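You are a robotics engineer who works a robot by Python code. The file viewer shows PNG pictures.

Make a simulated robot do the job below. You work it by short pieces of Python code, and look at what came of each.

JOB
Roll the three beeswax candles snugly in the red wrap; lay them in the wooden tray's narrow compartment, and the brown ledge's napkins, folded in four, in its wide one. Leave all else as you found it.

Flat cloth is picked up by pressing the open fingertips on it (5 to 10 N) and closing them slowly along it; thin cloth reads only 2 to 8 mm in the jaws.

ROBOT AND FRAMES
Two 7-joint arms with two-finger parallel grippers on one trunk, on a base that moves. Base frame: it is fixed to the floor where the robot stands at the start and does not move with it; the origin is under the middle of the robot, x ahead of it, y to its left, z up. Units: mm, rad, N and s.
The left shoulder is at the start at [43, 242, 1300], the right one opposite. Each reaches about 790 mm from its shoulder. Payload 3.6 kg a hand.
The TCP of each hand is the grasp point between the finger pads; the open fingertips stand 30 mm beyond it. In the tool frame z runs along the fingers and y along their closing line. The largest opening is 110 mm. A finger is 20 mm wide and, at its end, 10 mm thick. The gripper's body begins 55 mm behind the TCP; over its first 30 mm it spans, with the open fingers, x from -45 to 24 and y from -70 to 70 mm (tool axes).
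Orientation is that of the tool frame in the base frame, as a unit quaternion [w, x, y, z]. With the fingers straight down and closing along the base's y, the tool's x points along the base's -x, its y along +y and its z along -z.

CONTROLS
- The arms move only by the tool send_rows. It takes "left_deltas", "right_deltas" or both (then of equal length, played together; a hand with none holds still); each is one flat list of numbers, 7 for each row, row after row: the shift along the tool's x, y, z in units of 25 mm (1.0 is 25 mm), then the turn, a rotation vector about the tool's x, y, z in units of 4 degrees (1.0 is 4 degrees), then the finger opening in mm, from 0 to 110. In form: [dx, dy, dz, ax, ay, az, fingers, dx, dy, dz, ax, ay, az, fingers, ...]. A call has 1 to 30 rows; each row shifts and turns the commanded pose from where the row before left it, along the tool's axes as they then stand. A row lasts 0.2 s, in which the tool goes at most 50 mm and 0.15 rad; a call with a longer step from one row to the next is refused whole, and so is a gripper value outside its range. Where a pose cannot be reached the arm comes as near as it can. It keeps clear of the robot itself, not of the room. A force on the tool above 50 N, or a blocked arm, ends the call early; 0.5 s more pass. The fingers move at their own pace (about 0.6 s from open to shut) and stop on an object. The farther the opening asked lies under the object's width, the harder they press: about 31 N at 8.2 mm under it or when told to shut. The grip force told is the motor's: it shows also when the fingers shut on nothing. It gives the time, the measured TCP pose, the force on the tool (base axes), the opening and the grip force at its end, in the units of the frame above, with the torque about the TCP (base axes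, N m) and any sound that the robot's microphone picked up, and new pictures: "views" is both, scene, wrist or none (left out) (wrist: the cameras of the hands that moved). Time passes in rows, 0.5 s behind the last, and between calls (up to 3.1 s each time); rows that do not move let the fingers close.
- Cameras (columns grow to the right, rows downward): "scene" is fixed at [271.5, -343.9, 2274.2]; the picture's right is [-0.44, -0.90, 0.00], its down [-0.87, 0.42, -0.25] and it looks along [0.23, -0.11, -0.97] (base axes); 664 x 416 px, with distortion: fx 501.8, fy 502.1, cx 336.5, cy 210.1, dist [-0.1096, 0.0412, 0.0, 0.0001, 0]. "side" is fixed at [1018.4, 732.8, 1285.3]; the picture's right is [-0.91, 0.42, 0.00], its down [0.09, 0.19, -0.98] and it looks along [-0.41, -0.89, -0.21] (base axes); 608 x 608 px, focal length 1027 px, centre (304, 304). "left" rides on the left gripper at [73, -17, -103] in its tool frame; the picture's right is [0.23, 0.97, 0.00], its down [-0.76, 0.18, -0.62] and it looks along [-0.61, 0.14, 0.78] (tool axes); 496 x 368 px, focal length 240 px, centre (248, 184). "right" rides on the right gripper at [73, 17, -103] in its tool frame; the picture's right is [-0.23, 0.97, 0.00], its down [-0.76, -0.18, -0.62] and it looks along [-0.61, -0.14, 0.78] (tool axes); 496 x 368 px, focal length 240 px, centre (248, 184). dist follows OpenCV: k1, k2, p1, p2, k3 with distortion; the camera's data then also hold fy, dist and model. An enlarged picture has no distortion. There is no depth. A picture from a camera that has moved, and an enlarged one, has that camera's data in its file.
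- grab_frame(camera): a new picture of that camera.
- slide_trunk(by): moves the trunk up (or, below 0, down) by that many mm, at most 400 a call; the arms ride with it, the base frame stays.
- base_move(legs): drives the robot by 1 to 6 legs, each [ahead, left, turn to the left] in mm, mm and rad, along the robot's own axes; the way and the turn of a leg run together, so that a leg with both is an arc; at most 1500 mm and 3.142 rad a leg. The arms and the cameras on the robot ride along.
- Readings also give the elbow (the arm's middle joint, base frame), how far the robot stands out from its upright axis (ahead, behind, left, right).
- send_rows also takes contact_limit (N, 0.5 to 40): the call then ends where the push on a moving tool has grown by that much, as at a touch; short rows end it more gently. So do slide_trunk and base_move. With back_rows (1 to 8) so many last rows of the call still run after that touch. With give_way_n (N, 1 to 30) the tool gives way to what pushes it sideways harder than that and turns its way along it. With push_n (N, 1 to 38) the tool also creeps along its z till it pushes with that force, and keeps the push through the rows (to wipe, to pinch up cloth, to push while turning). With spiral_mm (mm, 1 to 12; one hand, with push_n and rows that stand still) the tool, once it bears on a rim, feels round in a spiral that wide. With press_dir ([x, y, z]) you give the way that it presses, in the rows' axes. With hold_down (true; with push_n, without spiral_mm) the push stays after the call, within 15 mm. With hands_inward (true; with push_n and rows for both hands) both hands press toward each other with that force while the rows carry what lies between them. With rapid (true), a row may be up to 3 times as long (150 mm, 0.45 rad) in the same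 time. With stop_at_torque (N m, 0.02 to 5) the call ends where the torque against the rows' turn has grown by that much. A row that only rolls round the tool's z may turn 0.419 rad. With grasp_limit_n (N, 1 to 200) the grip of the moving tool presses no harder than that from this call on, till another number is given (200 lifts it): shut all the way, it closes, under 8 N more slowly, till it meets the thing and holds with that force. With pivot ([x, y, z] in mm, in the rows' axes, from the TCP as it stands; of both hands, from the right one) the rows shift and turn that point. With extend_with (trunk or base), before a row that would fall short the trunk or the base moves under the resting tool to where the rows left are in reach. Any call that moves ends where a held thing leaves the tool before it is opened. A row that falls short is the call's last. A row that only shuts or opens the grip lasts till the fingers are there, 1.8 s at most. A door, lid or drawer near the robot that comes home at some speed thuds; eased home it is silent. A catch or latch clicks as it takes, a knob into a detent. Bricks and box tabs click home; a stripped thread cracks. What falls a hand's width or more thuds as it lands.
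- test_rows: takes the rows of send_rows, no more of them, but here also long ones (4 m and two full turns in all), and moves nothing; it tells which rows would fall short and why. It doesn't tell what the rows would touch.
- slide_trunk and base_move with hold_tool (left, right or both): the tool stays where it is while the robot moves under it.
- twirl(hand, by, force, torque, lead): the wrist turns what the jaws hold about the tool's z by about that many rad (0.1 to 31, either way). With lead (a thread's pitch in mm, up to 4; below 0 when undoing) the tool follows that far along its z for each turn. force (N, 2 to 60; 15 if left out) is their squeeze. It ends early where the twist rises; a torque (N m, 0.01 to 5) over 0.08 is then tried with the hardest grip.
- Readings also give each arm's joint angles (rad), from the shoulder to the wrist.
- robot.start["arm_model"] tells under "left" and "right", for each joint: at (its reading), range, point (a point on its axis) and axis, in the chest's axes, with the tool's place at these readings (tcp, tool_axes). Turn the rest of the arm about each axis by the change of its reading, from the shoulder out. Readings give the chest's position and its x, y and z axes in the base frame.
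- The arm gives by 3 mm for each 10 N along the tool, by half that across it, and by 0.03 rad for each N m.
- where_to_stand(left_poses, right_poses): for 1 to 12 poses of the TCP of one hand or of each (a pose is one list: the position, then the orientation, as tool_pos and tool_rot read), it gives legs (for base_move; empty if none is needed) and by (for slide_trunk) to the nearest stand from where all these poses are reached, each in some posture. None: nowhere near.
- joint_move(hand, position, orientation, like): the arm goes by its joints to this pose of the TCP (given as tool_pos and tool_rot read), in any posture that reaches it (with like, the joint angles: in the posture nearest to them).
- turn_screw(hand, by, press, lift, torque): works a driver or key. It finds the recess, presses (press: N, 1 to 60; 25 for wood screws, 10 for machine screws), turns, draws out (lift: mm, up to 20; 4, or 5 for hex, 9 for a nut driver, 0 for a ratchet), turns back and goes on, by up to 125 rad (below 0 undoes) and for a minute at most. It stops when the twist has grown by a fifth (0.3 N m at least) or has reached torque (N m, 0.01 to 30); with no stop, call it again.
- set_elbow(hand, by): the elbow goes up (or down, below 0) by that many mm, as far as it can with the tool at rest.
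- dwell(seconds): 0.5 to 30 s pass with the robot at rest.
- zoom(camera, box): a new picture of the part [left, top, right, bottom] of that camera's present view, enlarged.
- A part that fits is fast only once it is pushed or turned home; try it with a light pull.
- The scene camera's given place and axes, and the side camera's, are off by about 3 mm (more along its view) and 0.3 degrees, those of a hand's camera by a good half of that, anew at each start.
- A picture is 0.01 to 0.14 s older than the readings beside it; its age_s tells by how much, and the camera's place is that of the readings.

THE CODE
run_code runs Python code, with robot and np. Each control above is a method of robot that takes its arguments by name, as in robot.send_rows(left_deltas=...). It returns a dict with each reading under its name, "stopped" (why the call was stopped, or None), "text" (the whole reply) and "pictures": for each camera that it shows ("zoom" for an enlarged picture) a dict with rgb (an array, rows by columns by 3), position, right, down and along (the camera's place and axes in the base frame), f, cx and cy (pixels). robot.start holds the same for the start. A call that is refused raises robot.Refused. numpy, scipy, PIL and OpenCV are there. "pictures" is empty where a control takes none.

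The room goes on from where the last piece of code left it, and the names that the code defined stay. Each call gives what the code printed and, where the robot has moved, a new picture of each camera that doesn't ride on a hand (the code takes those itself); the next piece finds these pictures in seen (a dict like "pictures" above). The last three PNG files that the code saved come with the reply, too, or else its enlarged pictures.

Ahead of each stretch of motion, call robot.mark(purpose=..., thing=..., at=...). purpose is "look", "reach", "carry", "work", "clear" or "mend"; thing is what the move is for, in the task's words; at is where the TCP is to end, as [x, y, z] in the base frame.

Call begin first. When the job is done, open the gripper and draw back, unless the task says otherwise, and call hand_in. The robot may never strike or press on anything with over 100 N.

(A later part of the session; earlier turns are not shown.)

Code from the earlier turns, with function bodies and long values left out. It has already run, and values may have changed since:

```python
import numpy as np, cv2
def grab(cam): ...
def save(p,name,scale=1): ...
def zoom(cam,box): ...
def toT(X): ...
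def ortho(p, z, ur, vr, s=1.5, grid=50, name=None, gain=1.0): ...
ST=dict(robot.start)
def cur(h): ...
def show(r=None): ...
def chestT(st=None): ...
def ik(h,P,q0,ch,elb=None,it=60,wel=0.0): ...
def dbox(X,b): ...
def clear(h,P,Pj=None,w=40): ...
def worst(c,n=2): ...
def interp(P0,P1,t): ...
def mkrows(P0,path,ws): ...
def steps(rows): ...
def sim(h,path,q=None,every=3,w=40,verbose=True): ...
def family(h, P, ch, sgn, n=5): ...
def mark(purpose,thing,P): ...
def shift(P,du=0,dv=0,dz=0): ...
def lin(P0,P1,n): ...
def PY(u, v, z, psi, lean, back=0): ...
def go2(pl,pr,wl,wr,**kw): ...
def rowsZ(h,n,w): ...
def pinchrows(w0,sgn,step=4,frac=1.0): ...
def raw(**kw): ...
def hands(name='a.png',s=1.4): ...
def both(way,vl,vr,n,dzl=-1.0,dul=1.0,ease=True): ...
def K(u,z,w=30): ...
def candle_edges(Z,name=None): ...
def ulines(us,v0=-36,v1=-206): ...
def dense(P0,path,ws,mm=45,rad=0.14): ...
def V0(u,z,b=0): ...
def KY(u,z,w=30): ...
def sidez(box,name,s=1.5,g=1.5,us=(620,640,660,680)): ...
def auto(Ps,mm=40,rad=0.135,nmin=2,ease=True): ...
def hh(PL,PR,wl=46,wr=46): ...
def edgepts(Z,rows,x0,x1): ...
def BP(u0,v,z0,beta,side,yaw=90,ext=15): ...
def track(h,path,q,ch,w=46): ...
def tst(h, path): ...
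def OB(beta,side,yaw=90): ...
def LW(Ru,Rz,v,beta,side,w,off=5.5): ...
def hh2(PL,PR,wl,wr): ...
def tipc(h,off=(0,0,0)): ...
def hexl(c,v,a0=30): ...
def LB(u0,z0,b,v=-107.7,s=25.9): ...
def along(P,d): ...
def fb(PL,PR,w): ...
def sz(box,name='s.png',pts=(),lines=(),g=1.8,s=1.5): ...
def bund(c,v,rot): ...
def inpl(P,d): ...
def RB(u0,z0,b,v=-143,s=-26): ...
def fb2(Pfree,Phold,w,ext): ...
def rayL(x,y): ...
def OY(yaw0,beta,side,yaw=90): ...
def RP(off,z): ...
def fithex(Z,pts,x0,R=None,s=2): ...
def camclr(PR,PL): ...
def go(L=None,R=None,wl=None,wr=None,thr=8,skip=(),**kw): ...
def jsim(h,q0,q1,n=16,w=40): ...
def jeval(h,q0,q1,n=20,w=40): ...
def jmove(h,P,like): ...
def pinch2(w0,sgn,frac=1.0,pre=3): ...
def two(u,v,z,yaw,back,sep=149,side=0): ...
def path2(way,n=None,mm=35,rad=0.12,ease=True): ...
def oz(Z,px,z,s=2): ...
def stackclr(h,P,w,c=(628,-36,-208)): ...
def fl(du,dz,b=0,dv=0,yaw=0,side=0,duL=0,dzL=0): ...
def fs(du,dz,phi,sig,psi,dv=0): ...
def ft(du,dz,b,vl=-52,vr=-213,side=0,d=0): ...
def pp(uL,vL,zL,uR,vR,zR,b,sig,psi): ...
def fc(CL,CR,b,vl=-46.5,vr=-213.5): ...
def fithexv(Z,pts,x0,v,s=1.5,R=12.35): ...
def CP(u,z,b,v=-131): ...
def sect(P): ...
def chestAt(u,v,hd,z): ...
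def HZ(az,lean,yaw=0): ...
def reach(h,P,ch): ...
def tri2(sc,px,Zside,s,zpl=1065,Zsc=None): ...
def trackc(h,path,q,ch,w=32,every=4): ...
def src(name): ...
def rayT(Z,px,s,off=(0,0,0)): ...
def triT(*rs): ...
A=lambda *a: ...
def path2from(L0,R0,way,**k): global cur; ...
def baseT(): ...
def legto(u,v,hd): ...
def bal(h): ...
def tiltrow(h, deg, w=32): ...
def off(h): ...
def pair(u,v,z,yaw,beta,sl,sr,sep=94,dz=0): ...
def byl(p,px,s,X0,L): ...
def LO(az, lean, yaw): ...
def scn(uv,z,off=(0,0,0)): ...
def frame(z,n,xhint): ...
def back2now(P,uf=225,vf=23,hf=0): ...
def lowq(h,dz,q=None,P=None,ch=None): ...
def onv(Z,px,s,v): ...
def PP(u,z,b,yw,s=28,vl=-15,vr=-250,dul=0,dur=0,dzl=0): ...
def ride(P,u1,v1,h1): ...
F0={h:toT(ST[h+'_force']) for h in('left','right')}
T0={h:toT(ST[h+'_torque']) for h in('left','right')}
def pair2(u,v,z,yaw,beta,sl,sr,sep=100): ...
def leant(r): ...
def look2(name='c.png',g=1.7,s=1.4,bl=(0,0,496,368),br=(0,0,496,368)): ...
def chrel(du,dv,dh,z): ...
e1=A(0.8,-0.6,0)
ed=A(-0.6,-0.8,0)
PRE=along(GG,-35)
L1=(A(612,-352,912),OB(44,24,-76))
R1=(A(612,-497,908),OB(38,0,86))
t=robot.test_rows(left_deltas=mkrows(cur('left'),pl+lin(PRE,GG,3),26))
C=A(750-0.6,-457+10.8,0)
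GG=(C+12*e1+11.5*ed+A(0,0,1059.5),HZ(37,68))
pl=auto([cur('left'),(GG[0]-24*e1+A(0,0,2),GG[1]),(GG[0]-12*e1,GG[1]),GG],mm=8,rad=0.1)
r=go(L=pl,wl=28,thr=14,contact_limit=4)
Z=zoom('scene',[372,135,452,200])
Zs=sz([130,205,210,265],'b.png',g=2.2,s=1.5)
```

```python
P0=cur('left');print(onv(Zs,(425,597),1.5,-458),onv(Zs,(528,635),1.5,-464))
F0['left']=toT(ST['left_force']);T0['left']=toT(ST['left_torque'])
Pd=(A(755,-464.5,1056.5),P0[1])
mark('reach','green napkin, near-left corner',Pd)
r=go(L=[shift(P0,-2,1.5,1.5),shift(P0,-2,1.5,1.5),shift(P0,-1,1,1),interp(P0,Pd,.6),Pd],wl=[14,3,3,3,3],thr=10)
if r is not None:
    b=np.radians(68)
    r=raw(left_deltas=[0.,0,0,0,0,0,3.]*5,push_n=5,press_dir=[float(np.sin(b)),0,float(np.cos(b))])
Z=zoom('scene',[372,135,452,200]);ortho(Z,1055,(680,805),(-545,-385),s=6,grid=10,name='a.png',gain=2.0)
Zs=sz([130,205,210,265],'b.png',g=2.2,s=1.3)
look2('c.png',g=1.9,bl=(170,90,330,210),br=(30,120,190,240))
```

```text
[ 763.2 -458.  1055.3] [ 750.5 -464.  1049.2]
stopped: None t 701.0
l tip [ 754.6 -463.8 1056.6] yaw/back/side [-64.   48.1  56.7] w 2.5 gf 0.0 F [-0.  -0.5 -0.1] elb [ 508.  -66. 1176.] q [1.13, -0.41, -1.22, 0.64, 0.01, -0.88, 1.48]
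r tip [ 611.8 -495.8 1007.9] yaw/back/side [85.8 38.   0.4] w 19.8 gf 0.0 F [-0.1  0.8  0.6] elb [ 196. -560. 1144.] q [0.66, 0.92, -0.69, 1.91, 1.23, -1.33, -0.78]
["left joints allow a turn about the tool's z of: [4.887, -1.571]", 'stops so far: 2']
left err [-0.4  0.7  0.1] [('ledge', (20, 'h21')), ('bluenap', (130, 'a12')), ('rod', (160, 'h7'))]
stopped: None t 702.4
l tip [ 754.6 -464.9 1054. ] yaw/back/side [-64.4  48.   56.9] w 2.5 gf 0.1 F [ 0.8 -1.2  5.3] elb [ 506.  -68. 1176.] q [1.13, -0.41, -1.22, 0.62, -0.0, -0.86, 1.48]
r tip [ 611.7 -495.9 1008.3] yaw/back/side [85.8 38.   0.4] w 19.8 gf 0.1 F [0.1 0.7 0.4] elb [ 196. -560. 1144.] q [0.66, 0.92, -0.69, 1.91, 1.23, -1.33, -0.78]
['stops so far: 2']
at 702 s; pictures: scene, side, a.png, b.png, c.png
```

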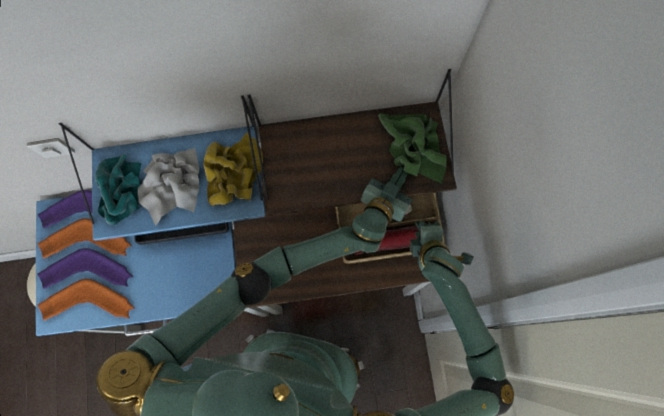

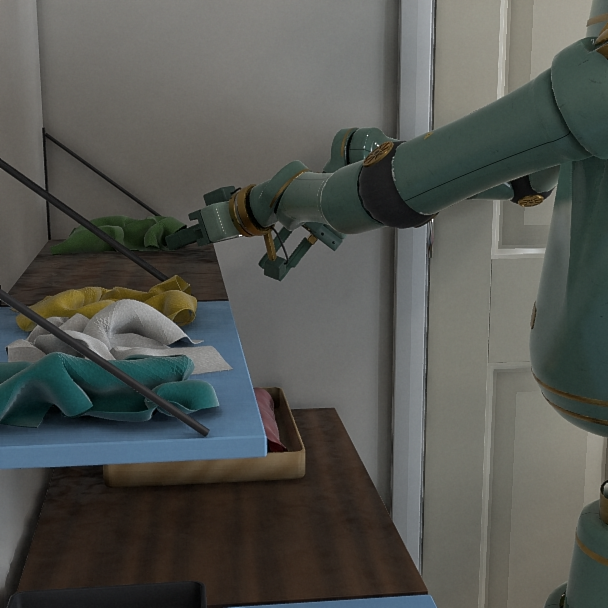

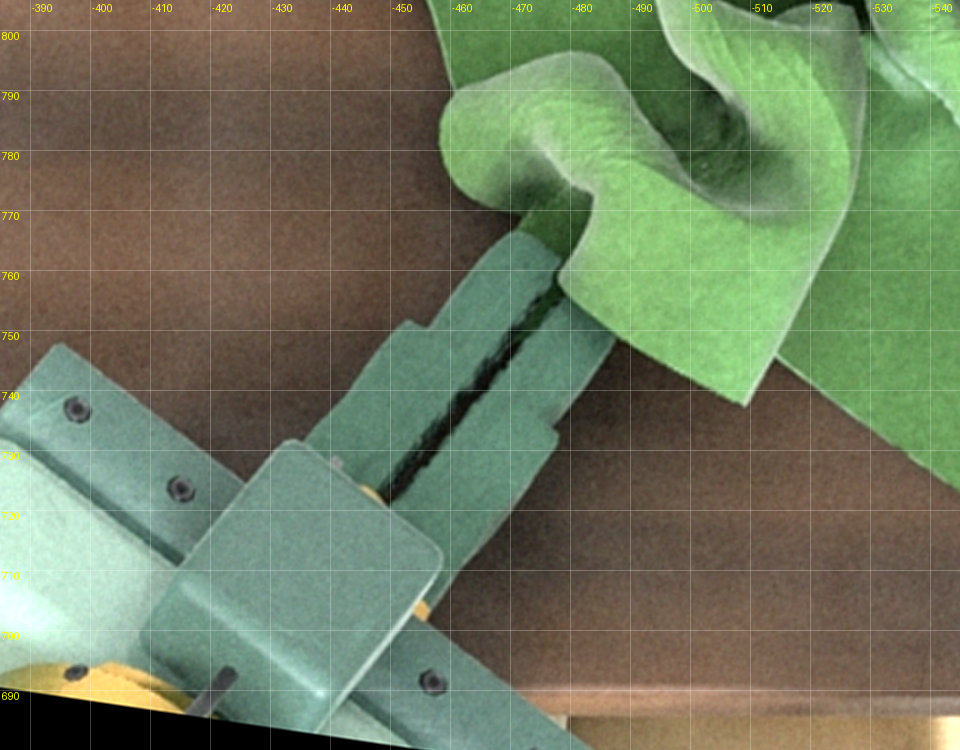

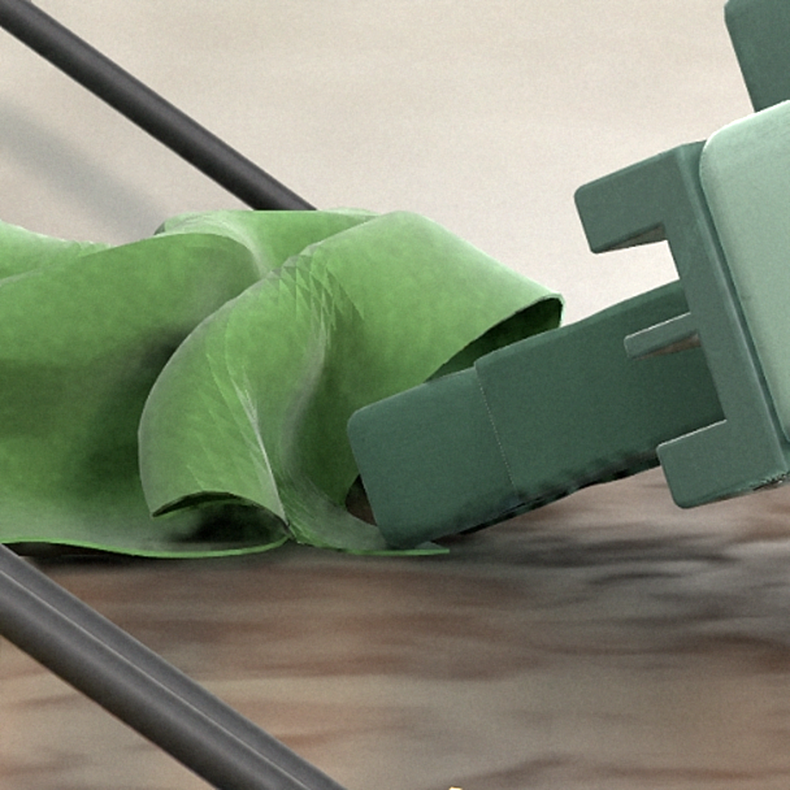

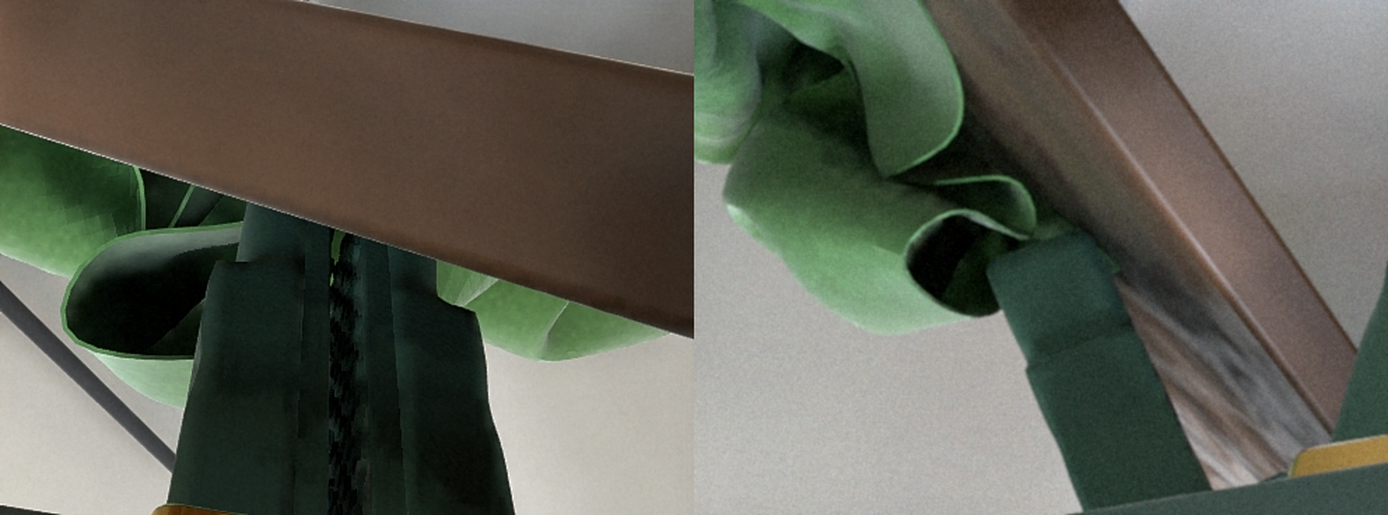

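```python
P0=cur('left');Pe=(A(727,-368,P0[0][2]),P0[1])
pl=auto([P0,(A(742,-435,P0[0][2]),P0[1]),Pe],mm=11);print(len(pl))
sim('left',pl,w=3,every=6)
mark('work','green napkin, near-left corner',Pe)
b=np.radians(68)
r=raw(left_deltas=mkrows(P0,pl,3),push_n=5,press_dir=[float(np.sin(b)),0,float(np.cos(b))])
Z=zoom('scene',[340,100,470,210]);ortho(Z,1052,(680,940),(-620,-320),s=3.4,grid=50,name='a.png',gain=2.0)
Zs=sz([110,195,230,285],'b.png',g=2.2,s=1.4)
```

```text
12
0 [ 752. -460. 1054.] e0 elb [ 511.  -61. 1171.] [1.12, -0.38, -1.23, 0.69, 0.01, -0.9, 1.49] [('ledge', (18, 'h21')), ('bluenap', (126, 'a12'))]
6 [ 734. -407. 1054.] e0 elb [ 535.    3. 1123.] [0.98, -0.15, -1.2, 1.17, 0.08, -1.15, 1.46] [('ledge', (18, 'h25')), ('bluenap', (103, 'a12'))]
11 [ 727. -368. 1054.] e0 elb [ 542.   42. 1102.] [0.91, -0.03, -1.18, 1.4, 0.11, -1.25, 1.45] [('ledge', (19, 'h25')), ('bluenap', (99, 'a13'))]
left min [('ledge', (18, 'h21', 0)), ('bluenap', (99, 'a13', 11)), ('rod', (137, 'h26', 11)), ('wallR', (168, 'h7', 0))]
stopped: None t 705.2
l tip [ 726.8 -368.2 1054. ] yaw/back/side [-64.3  47.9  56.7] w 2.5 gf 0.0 F [-0.1 -1.7  4.3] elb [ 536.   41. 1095.] q [0.88, -0.04, -1.14, 1.41, 0.09, -1.24, 1.4]
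r tip [ 611.7 -495.9 1008.4] yaw/back/side [85.8 38.   0.4] w 19.8 gf 0.1 F [0.2 0.8 0.5] elb [ 196. -560. 1144.] q [0.66, 0.92, -0.69, 1.91, 1.23, -1.33, -0.78]
['stops so far: 2']
at 705 s; pictures: scene, side, a.png, b.png
```

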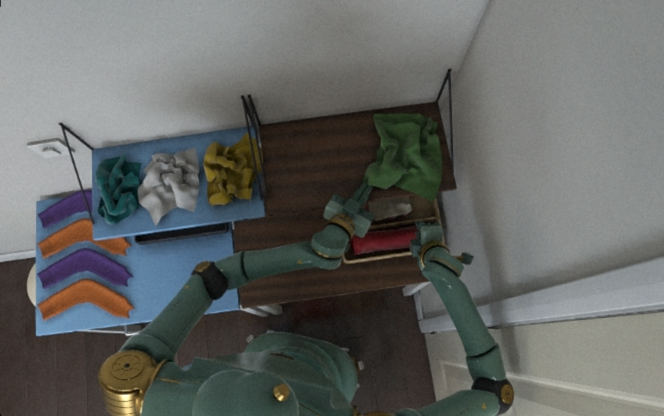

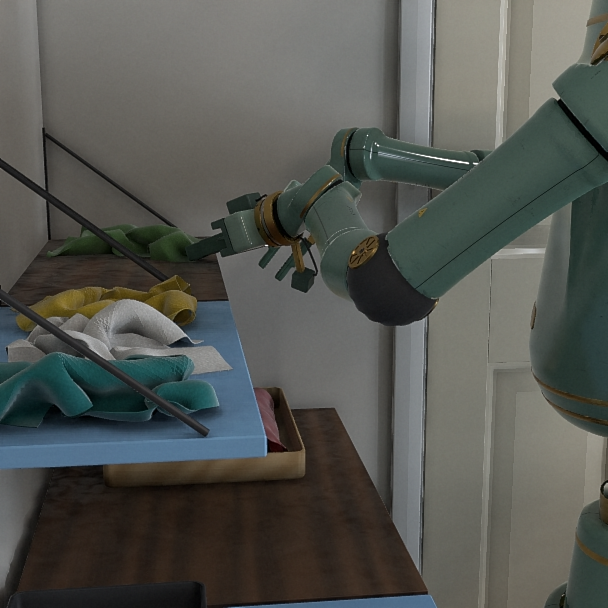

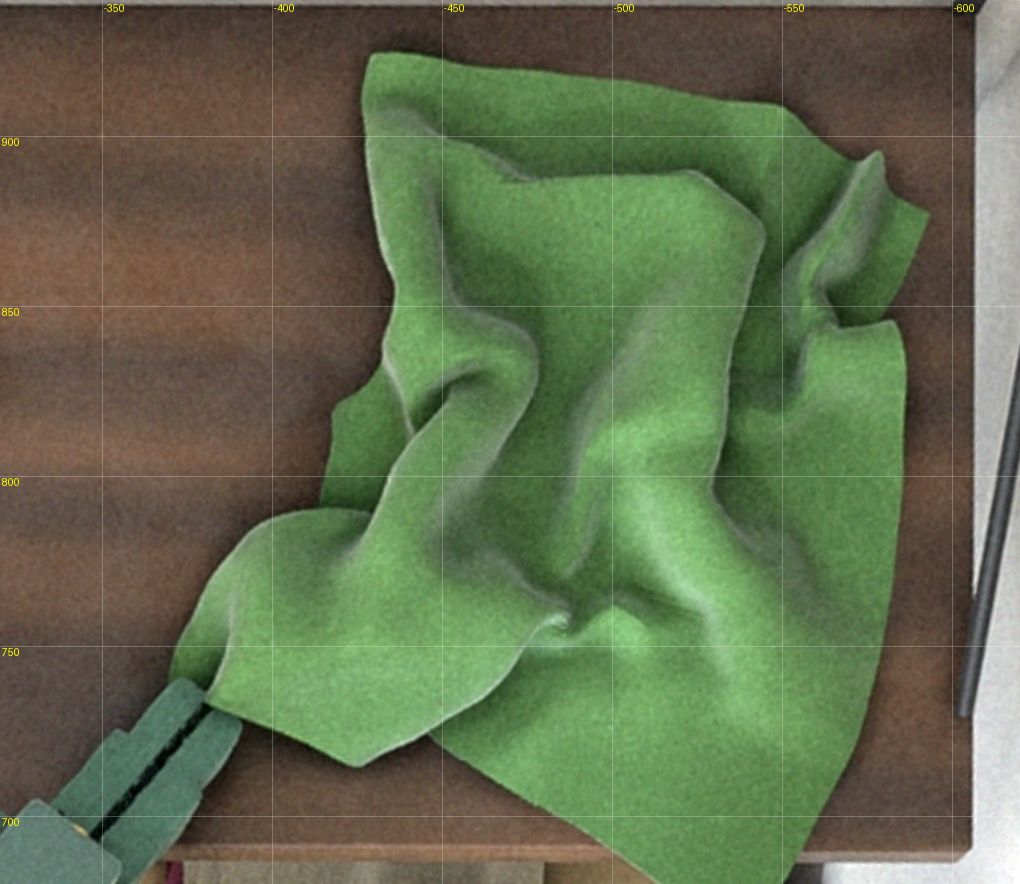

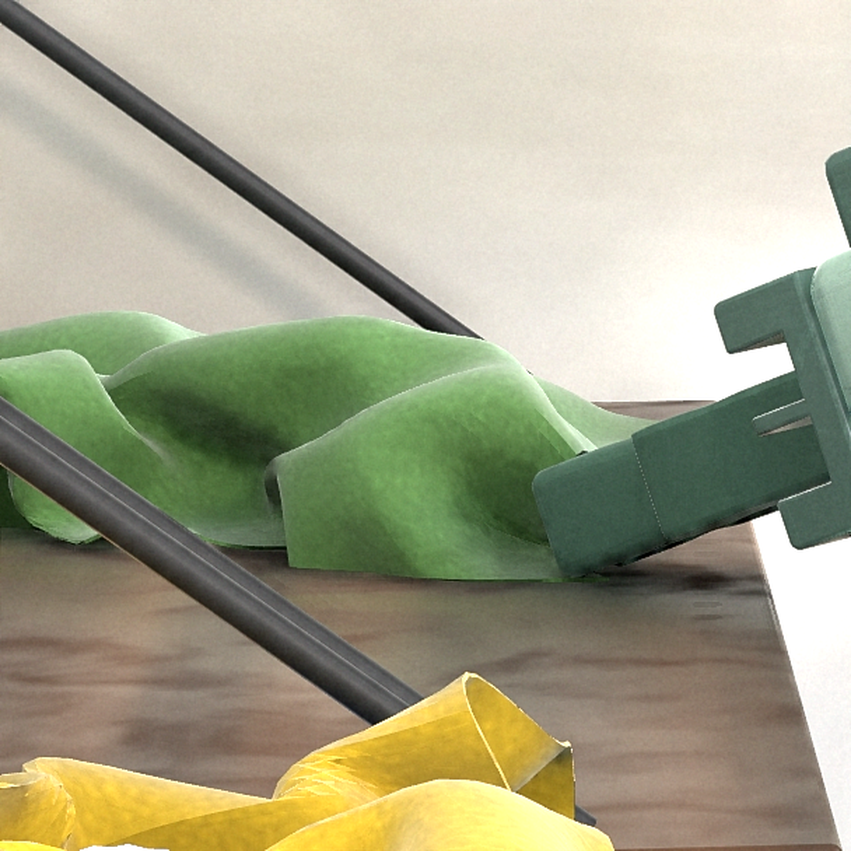

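```python
Z=zoom('scene',[400,160,460,215]);ortho(Z,1045,(630,740),(-600,-470),s=7,grid=10,name='a.png',gain=2.0)
Zs=sz([150,200,270,290],'b.png',g=2.2,s=1.2)
pR=grab('right');save(np.clip(pR['rgb']*1.8,0,255).astype(np.uint8),'c.png',2)
```

```text
at 705 s; pictures: a.png, b.png, c.png
```

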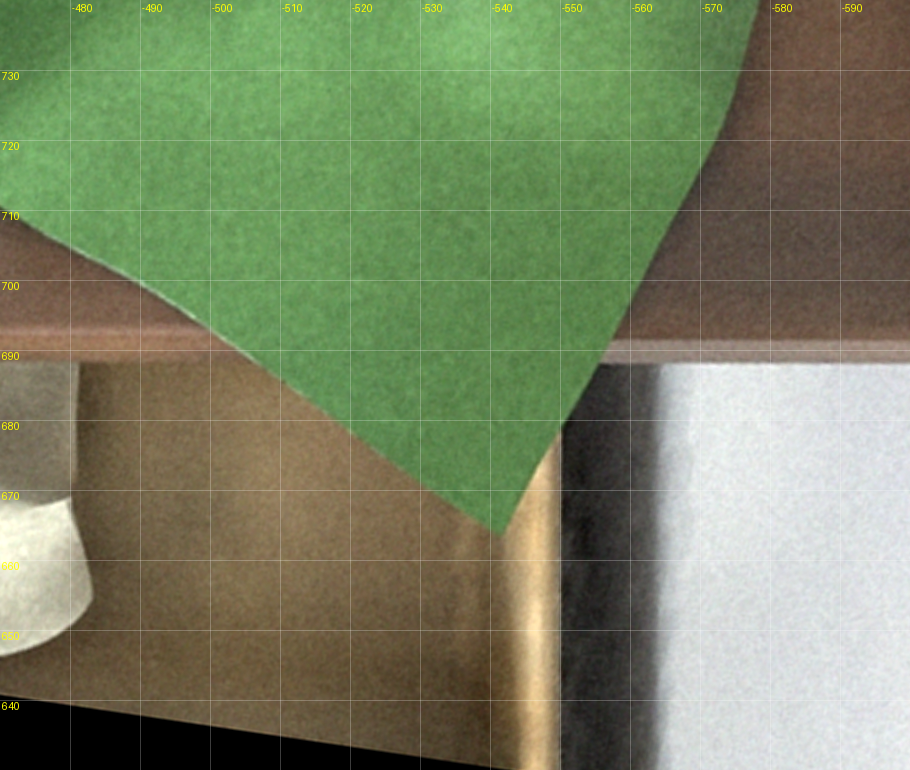

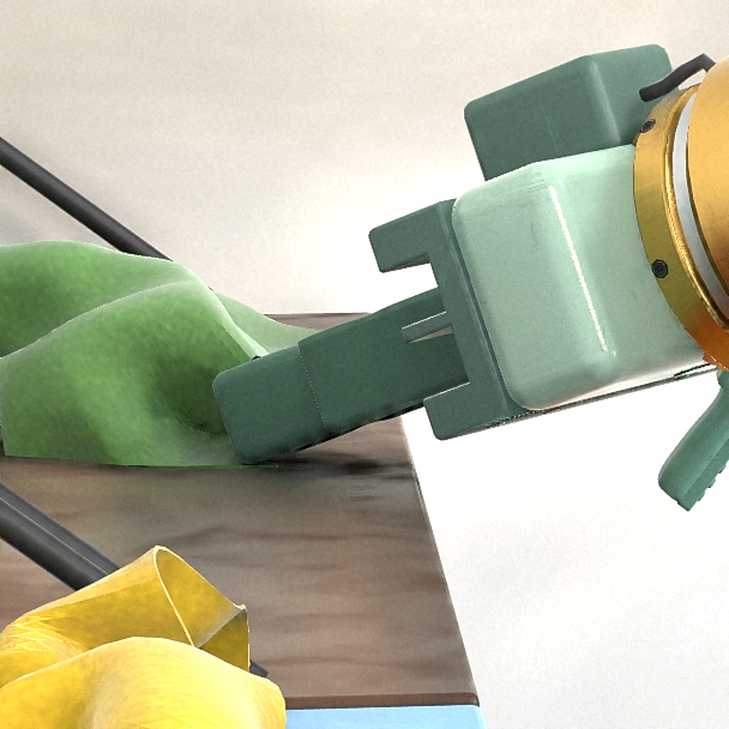

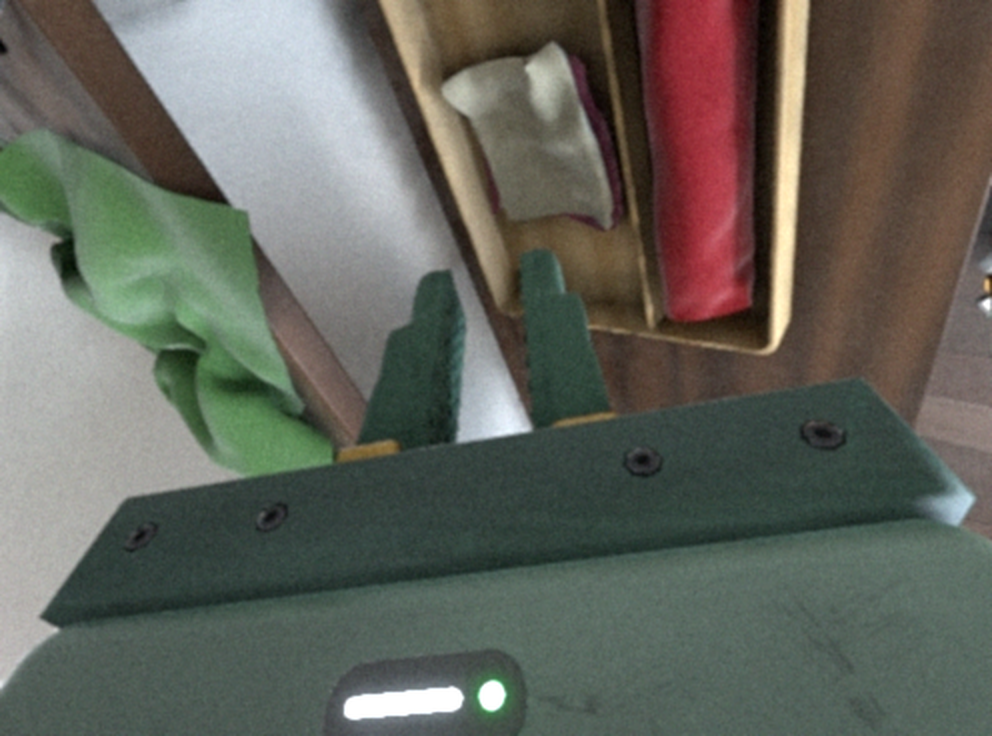

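```python
P0=cur('left');Pe=(A(731,-258,P0[0][2]),P0[1])
pl=auto([P0,Pe],mm=13);print(len(pl))
sim('left',pl,w=3,every=4)
t=robot.test_rows(left_deltas=mkrows(P0,pl,3));print(t['text'][:300])
if 'every row' in t['text']:
    mark('work','green napkin, near-left corner',Pe)
    b=np.radians(68)
    r=raw(left_deltas=mkrows(P0,pl,3),push_n=5,press_dir=[float(np.sin(b)),0,float(np.cos(b))])
    Z=zoom('scene',[300,100,470,215]);ortho(Z,1050,(640,940),(-620,-220),s=2.8,grid=50,name='a.png',gain=2.0)
    Zs=sz([110,195,250,300],'b.png',g=2.2,s=1.3)
```

```text
11
0 [ 727. -362. 1054.] e0 elb [ 537.   46. 1093.] [0.87, -0.02, -1.14, 1.43, 0.09, -1.25, 1.4] [('ledge', (19, 'h25')), ('bluenap', (102, 'a14'))]
4 [ 729. -320. 1054.] e0 elb [ 542.   87. 1081.] [0.82, 0.11, -1.12, 1.61, 0.13, -1.29, 1.38] [('ledge', (19, 'h25')), ('bluenap', (90, 'h26'))]
8 [ 730. -272. 1054.] e0 elb [ 545.  133. 1073.] [0.77, 0.25, -1.09, 1.78, 0.17, -1.32, 1.37] [('ledge', (18, 'h25')), ('bluenap', (47, 'h26'))]
10 [ 731. -258. 1054.] e0 elb [ 546.  147. 1072.] [0.76, 0.29, -1.09, 1.83, 0.18, -1.32, 1.37] [('ledge', (18, 'h25')), ('bluenap', (35, 'h24'))]
left min [('ledge', (18, 'h25', 5)), ('bluenap', (35, 'h24', 10)), ('rod', (49, 'h25', 10)), ('roll', (204, 'h3', 0))]
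every row is in reach
stopped: None t 707.8
l tip [ 730.  -258.4 1054.3] yaw/back/side [-64.4  47.7  56.8] w 2.5 gf 0.1 F [-0.4 -2.1  5.3] elb [ 539.  145. 1066.] q [0.73, 0.27, -1.05, 1.83, 0.17, -1.31, 1.33]
r tip [ 611.7 -495.9 1008.4] yaw/back/side [85.8 38.   0.4] w 19.8 gf 0.0 F [0.2 0.7 0.4] elb [ 196. -560. 1144.] q [0.66, 0.92, -0.69, 1.91, 1.23, -1.33, -0.78]
['stops so far: 2']
at 708 s; pictures: scene, side, a.png, b.png
```

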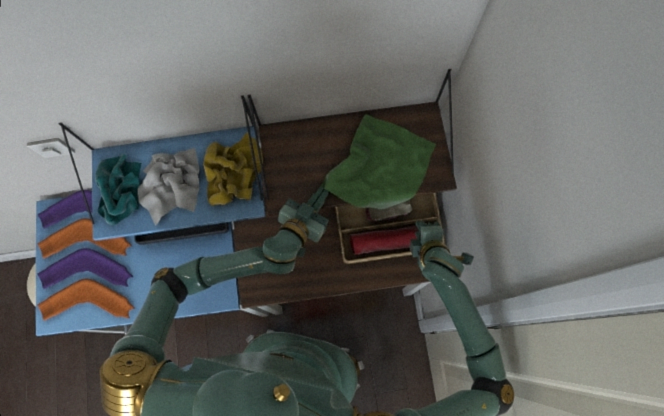

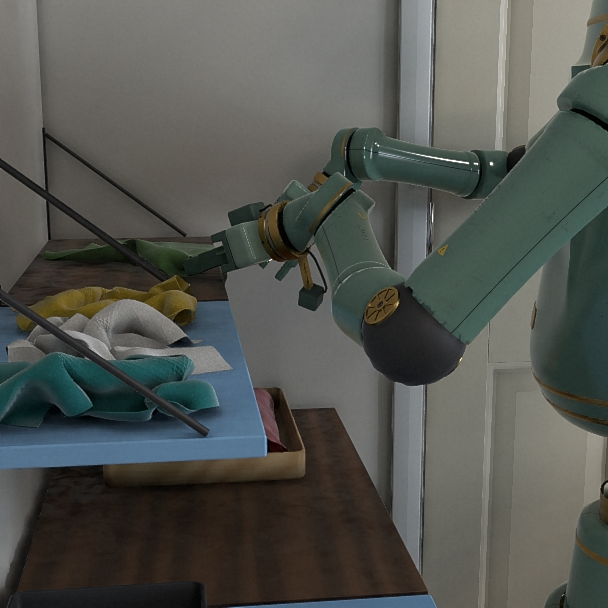

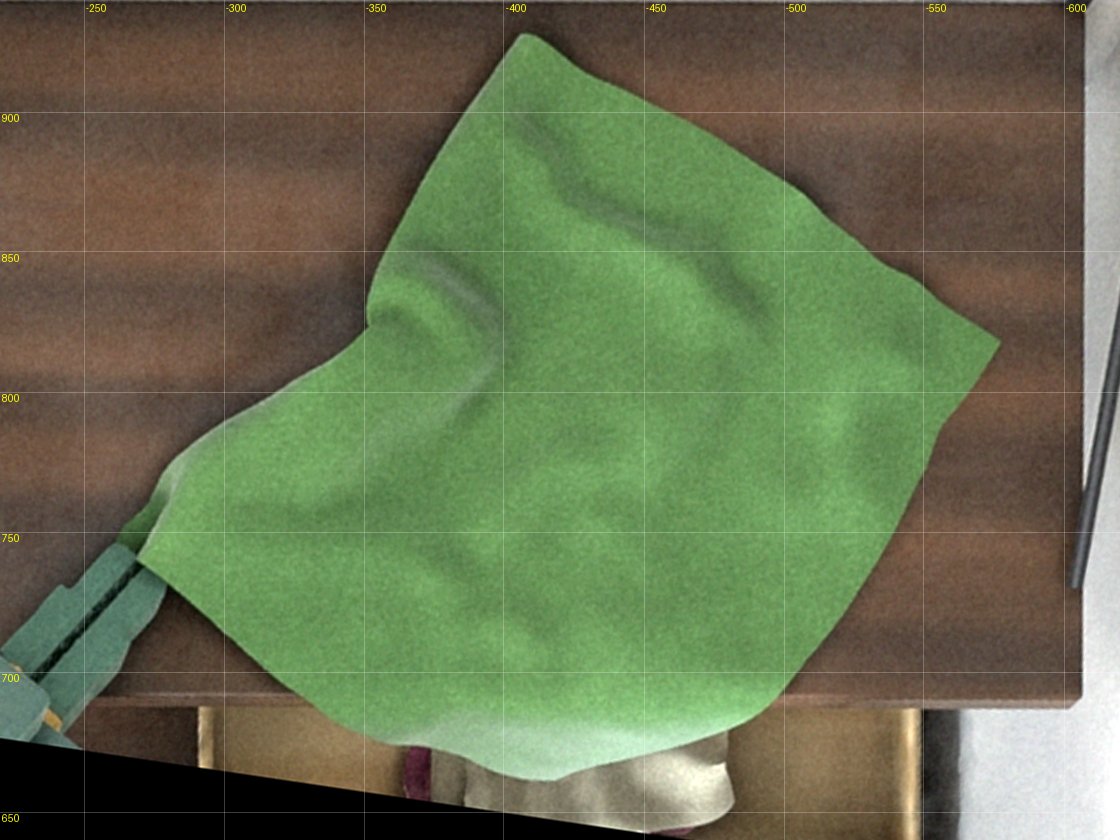

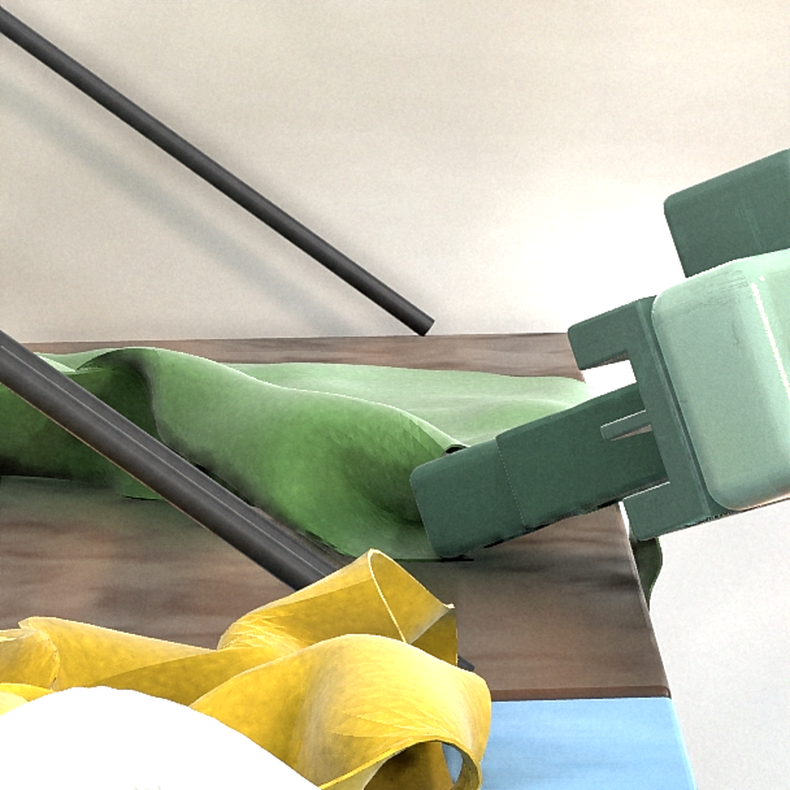

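```python
P0=cur('left')
pl=auto([P0,(A(721,-250,1063),HZ(38,66)),(A(712,-244,1080),HZ(52,44)),(A(716,-250,1092),HZ(66,24))],mm=25,rad=0.11);print(len(pl))
ql=sim('left',pl,w=24,every=3)
t=robot.test_rows(left_deltas=mkrows(P0,pl,24));print(t['text'][:300])
```

```text
11
0 [ 722. -250. 1062.] e0 elb [ 540.  150. 1067.] [0.73, 0.29, -1.03, 1.89, 0.26, -1.39, 1.31] [('ledge', (31, 'h25')), ('bluenap', (35, 'h25'))]
3 [ 714. -245. 1074.] e0 elb [ 566.  148. 1093.] [0.84, 0.31, -0.96, 1.92, 0.72, -1.56, 1.16] [('bluenap', (28, 'h25')), ('ledge', (61, 'h25'))]
6 [ 712. -244. 1084.] e0 elb [ 595.  128. 1135.] [1.01, 0.28, -0.93, 1.78, 1.22, -1.77, 1.02] [('bluenap', (50, 'h25')), ('ledge', (77, 'a9'))]
9 [ 715. -249. 1091.] e0 elb [ 610.   98. 1174.] [1.16, 0.21, -0.94, 1.55, 1.53, -1.93, 0.9] [('bluenap', (56, 'a9')), ('rod', (91, 'h25'))]
10 [ 716. -250. 1092.] e0 elb [ 612.   91. 1182.] [1.19, 0.19, -0.95, 1.5, 1.58, -1.97, 0.88] [('bluenap', (59, 'a9')), ('rod', (93, 'h25'))]
left min [('bluenap', (28, 'h25', 3)), ('ledge', (31, 'h25', 0)), ('rod', (57, 'h25', 0)), ('wallB', (175, 'h23', 10))]
every row is in reach
at 708 s; pictures: scene, side
```

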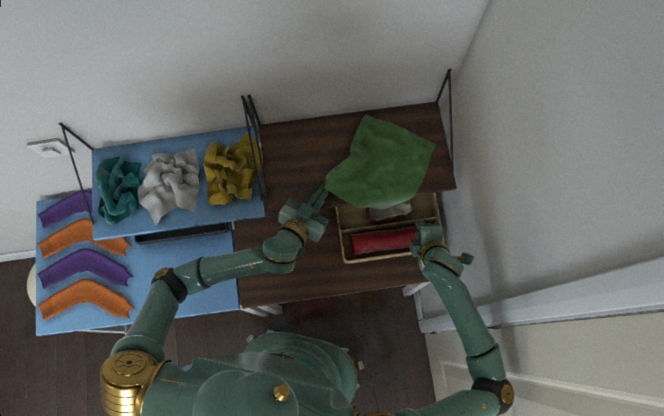

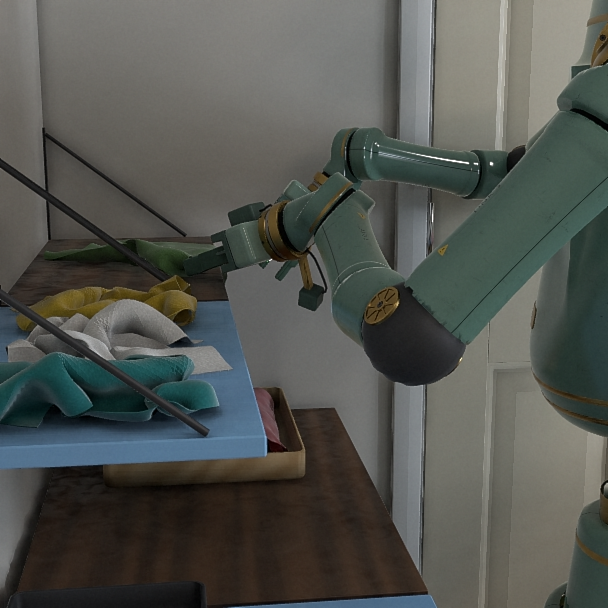

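```python
mark('reach','green napkin, near-left corner',(A(730,-270,1056),HZ(75,18)))
r=go(L=pl[:2],wl=[3,12],thr=14)
Z=zoom('scene',[305,150,385,215]);ortho(Z,1050,(670,810),(-370,-210),s=6,grid=10,name='a.png',gain=2.0)
Zs=sz([130,220,230,295],'b.png',g=2.2,s=1.4)
look2('c.png',g=1.9,bl=(130,60,370,240),br=(0,60,240,240))
```

```text
stopped: None t 709.0
l tip [ 719.6 -247.  1064.4] yaw/back/side [-61.4  43.5  51.3] w 12.2 gf 0.1 F [-0.1 -0.8  0. ] elb [ 546.  151. 1072.] q [0.74, 0.3, -1.0, 1.92, 0.38, -1.44, 1.26]
r tip [ 612.  -495.9 1008.4] yaw/back/side [85.8 38.   0.4] w 19.8 gf 0.1 F [-0.   0.7  0.3] elb [ 197. -561. 1144.] q [0.66, 0.92, -0.69, 1.91, 1.23, -1.33, -0.78]
["left joints allow a turn about the tool's z of: [5.76, -1.571]", 'stops so far: 2']
left err [ 1.1  1.3 -2.5] [('bluenap', (31, 'h25')), ('ledge', (38, 'h25')), ('rod', (59, 'h25'))]
at 709 s; pictures: scene, side, a.png, b.png, c.png
```

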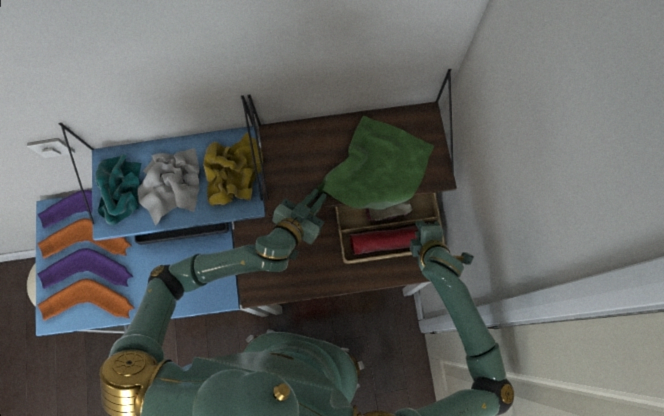

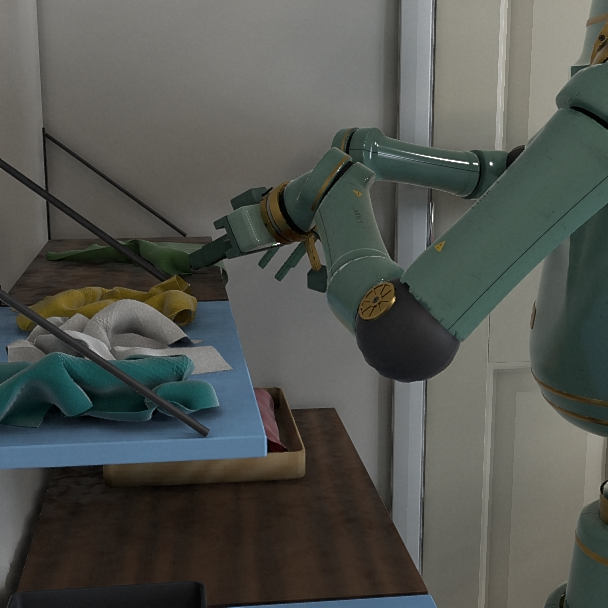

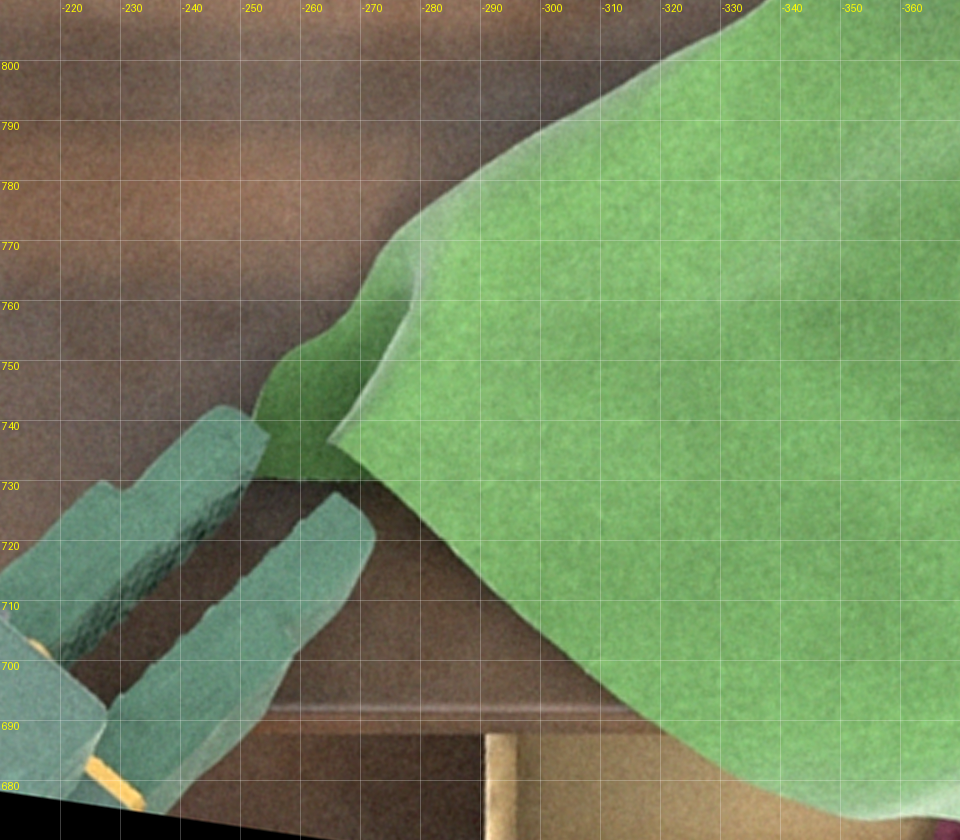

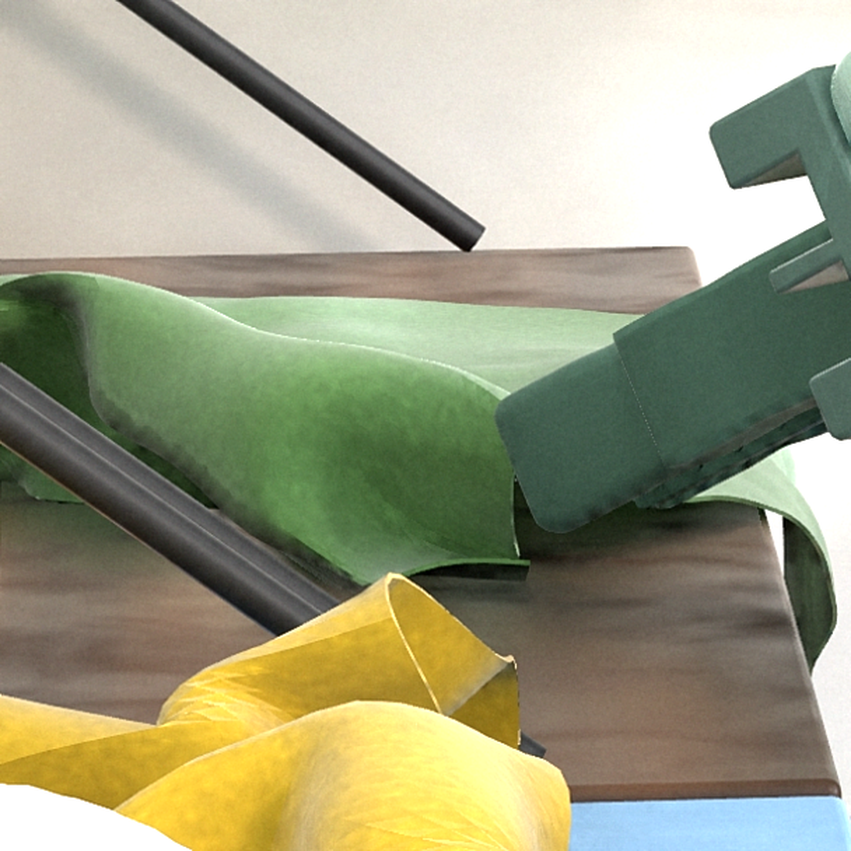

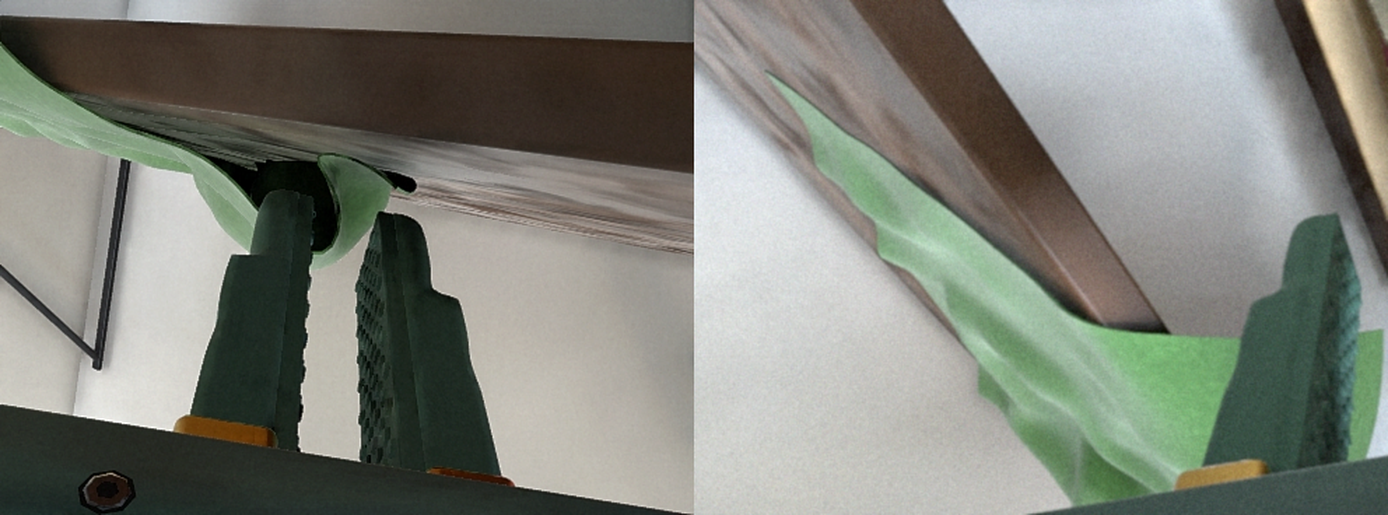

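```python
ub,vb,hb=baseT();c,Ax=chestT();chn=(c+A(0,60,0),Ax)
q,e,Pj=ik('left',cur('left'),np.array(ST['left_joint angles']),chn);print(e,Pj[3].round(),worst(clear('left',cur('left'),Pj,12)))
mark('reach','green napkin',shift(cur('right'),0,60,0))
r=robot.base_move(legs=[legto(ub,vb+60,hb)],hold_tool='left');show(r);print(leant(r),chestT()[0])
Lg=(A(741,-253.5,1058),HZ(42,62));Rg=(A(728,-438,1062),OB(34,0,86))
wayL=[(A(722,-241,1063),Lg[1]),(A(731,-246,1060),Lg[1]),Lg]
wayR=[(A(625,-436,1060),OB(38,0,86)),(A(680,-437,1088),OB(36,0,86)),Rg]
pl,pr=path2(list(zip(wayL,wayR)),mm=25);print(len(pl),min(hh2(x,y,12,20)[0] for x,y in zip(pl,pr)))
ql=sim('left',pl,w=3,every=4);qr=sim('right',pr,w=3,every=3)
t=robot.test_rows(left_deltas=mkrows(cur('left'),pl,3),right_deltas=mkrows(cur('right'),pr,3));print(t['text'][:300])
```

```text
2.3584285718152378e-05 [ 544.  154. 1081.] [('bluenap', (31, 'h25')), ('ledge', (38, 'h25'))]
stopped: None t 711.1
l tip [ 720.  -246.2 1064.8] yaw/back/side [-61.4  43.5  51.3] w 12.2 gf 0.1 F [-0.1 -0.8  0. ] elb [ 546.  155. 1081.] q [0.82, 0.12, -1.04, 1.71, 0.33, -1.41, 1.27]
r tip [ 612.4 -434.7 1008. ] yaw/back/side [85.8 38.   0.4] w 19.8 gf 0.1 F [0.3 0.4 0. ] elb [ 198. -498. 1144.] q [0.66, 0.92, -0.69, 1.91, 1.23, -1.33, -0.78]
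[] [ 226.6    2.9 1301. ]
10 133
0 [ 720. -244. 1064.] e0 elb [ 546.  157. 1082.] [0.82, 0.13, -1.05, 1.71, 0.34, -1.4, 1.27] [('bluenap', (28, 'h25')), ('ledge', (38, 'h25'))]
4 [ 726. -243. 1061.] e0 elb [ 553.  164. 1086.] [0.83, 0.16, -1.05, 1.7, 0.38, -1.35, 1.22] [('bluenap', (18, 'h26')), ('ledge', (36, 'h25'))]
8 [ 739. -252. 1058.] e0 elb [ 557.  157. 1092.] [0.86, 0.14, -1.05, 1.63, 0.38, -1.29, 1.21] [('bluenap', (16, 'h26')), ('ledge', (33, 'h25'))]
9 [ 741. -254. 1058.] e0 elb [ 557.  155. 1094.] [0.87, 0.14, -1.05, 1.62, 0.38, -1.29, 1.2] [('bluenap', (17, 'h26')), ('ledge', (32, 'h25'))]
left min [('bluenap', (15, 'h26', 6)), ('ledge', (32, 'h25', 9)), ('rod', (42, 'h25', 8)), ('wallB', (211, 'h23', 9))]
0 [ 613. -435. 1021.] e0 elb [ 200. -501. 1149.] [0.68, 0.93, -0.68, 1.91, 1.26, -1.36, -0.76] [('wallR', (79, 'a9')), ('frame', (100, 'a12'))]
3 [ 630. -436. 1066.] e0 elb [ 225. -504. 1164.] [0.82, 0.9, -0.69, 1.89, 1.38, -1.49, -0.73] [('wallR', (76, 'a9')), ('frame', (92, 'a11'))]
6 [ 690. -437. 1087.] e0 elb [ 292. -483. 1172.] [1.01, 0.71, -0.74, 1.62, 1.42, -1.61, -0.77] [('frame', (93, 'a10')), ('wallR', (96, 'h3'))]
9 [ 728. -438. 1062.] e0 elb [ 326. -460. 1169.] [1.06, 0.58, -0.77, 1.41, 1.36, -1.55, -0.88] [('ledge', (71, 'h28')), ('wallR', (96, 'h3'))]
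right min [('ledge', (71, 'h28', 9)), ('wallR', (75, 'a9', 2)), ('frame', (89, 'a11', 4)), ('rod', (157, 'h3', 9))]
every row is in reach
at 711 s; pictures: scene, side
```

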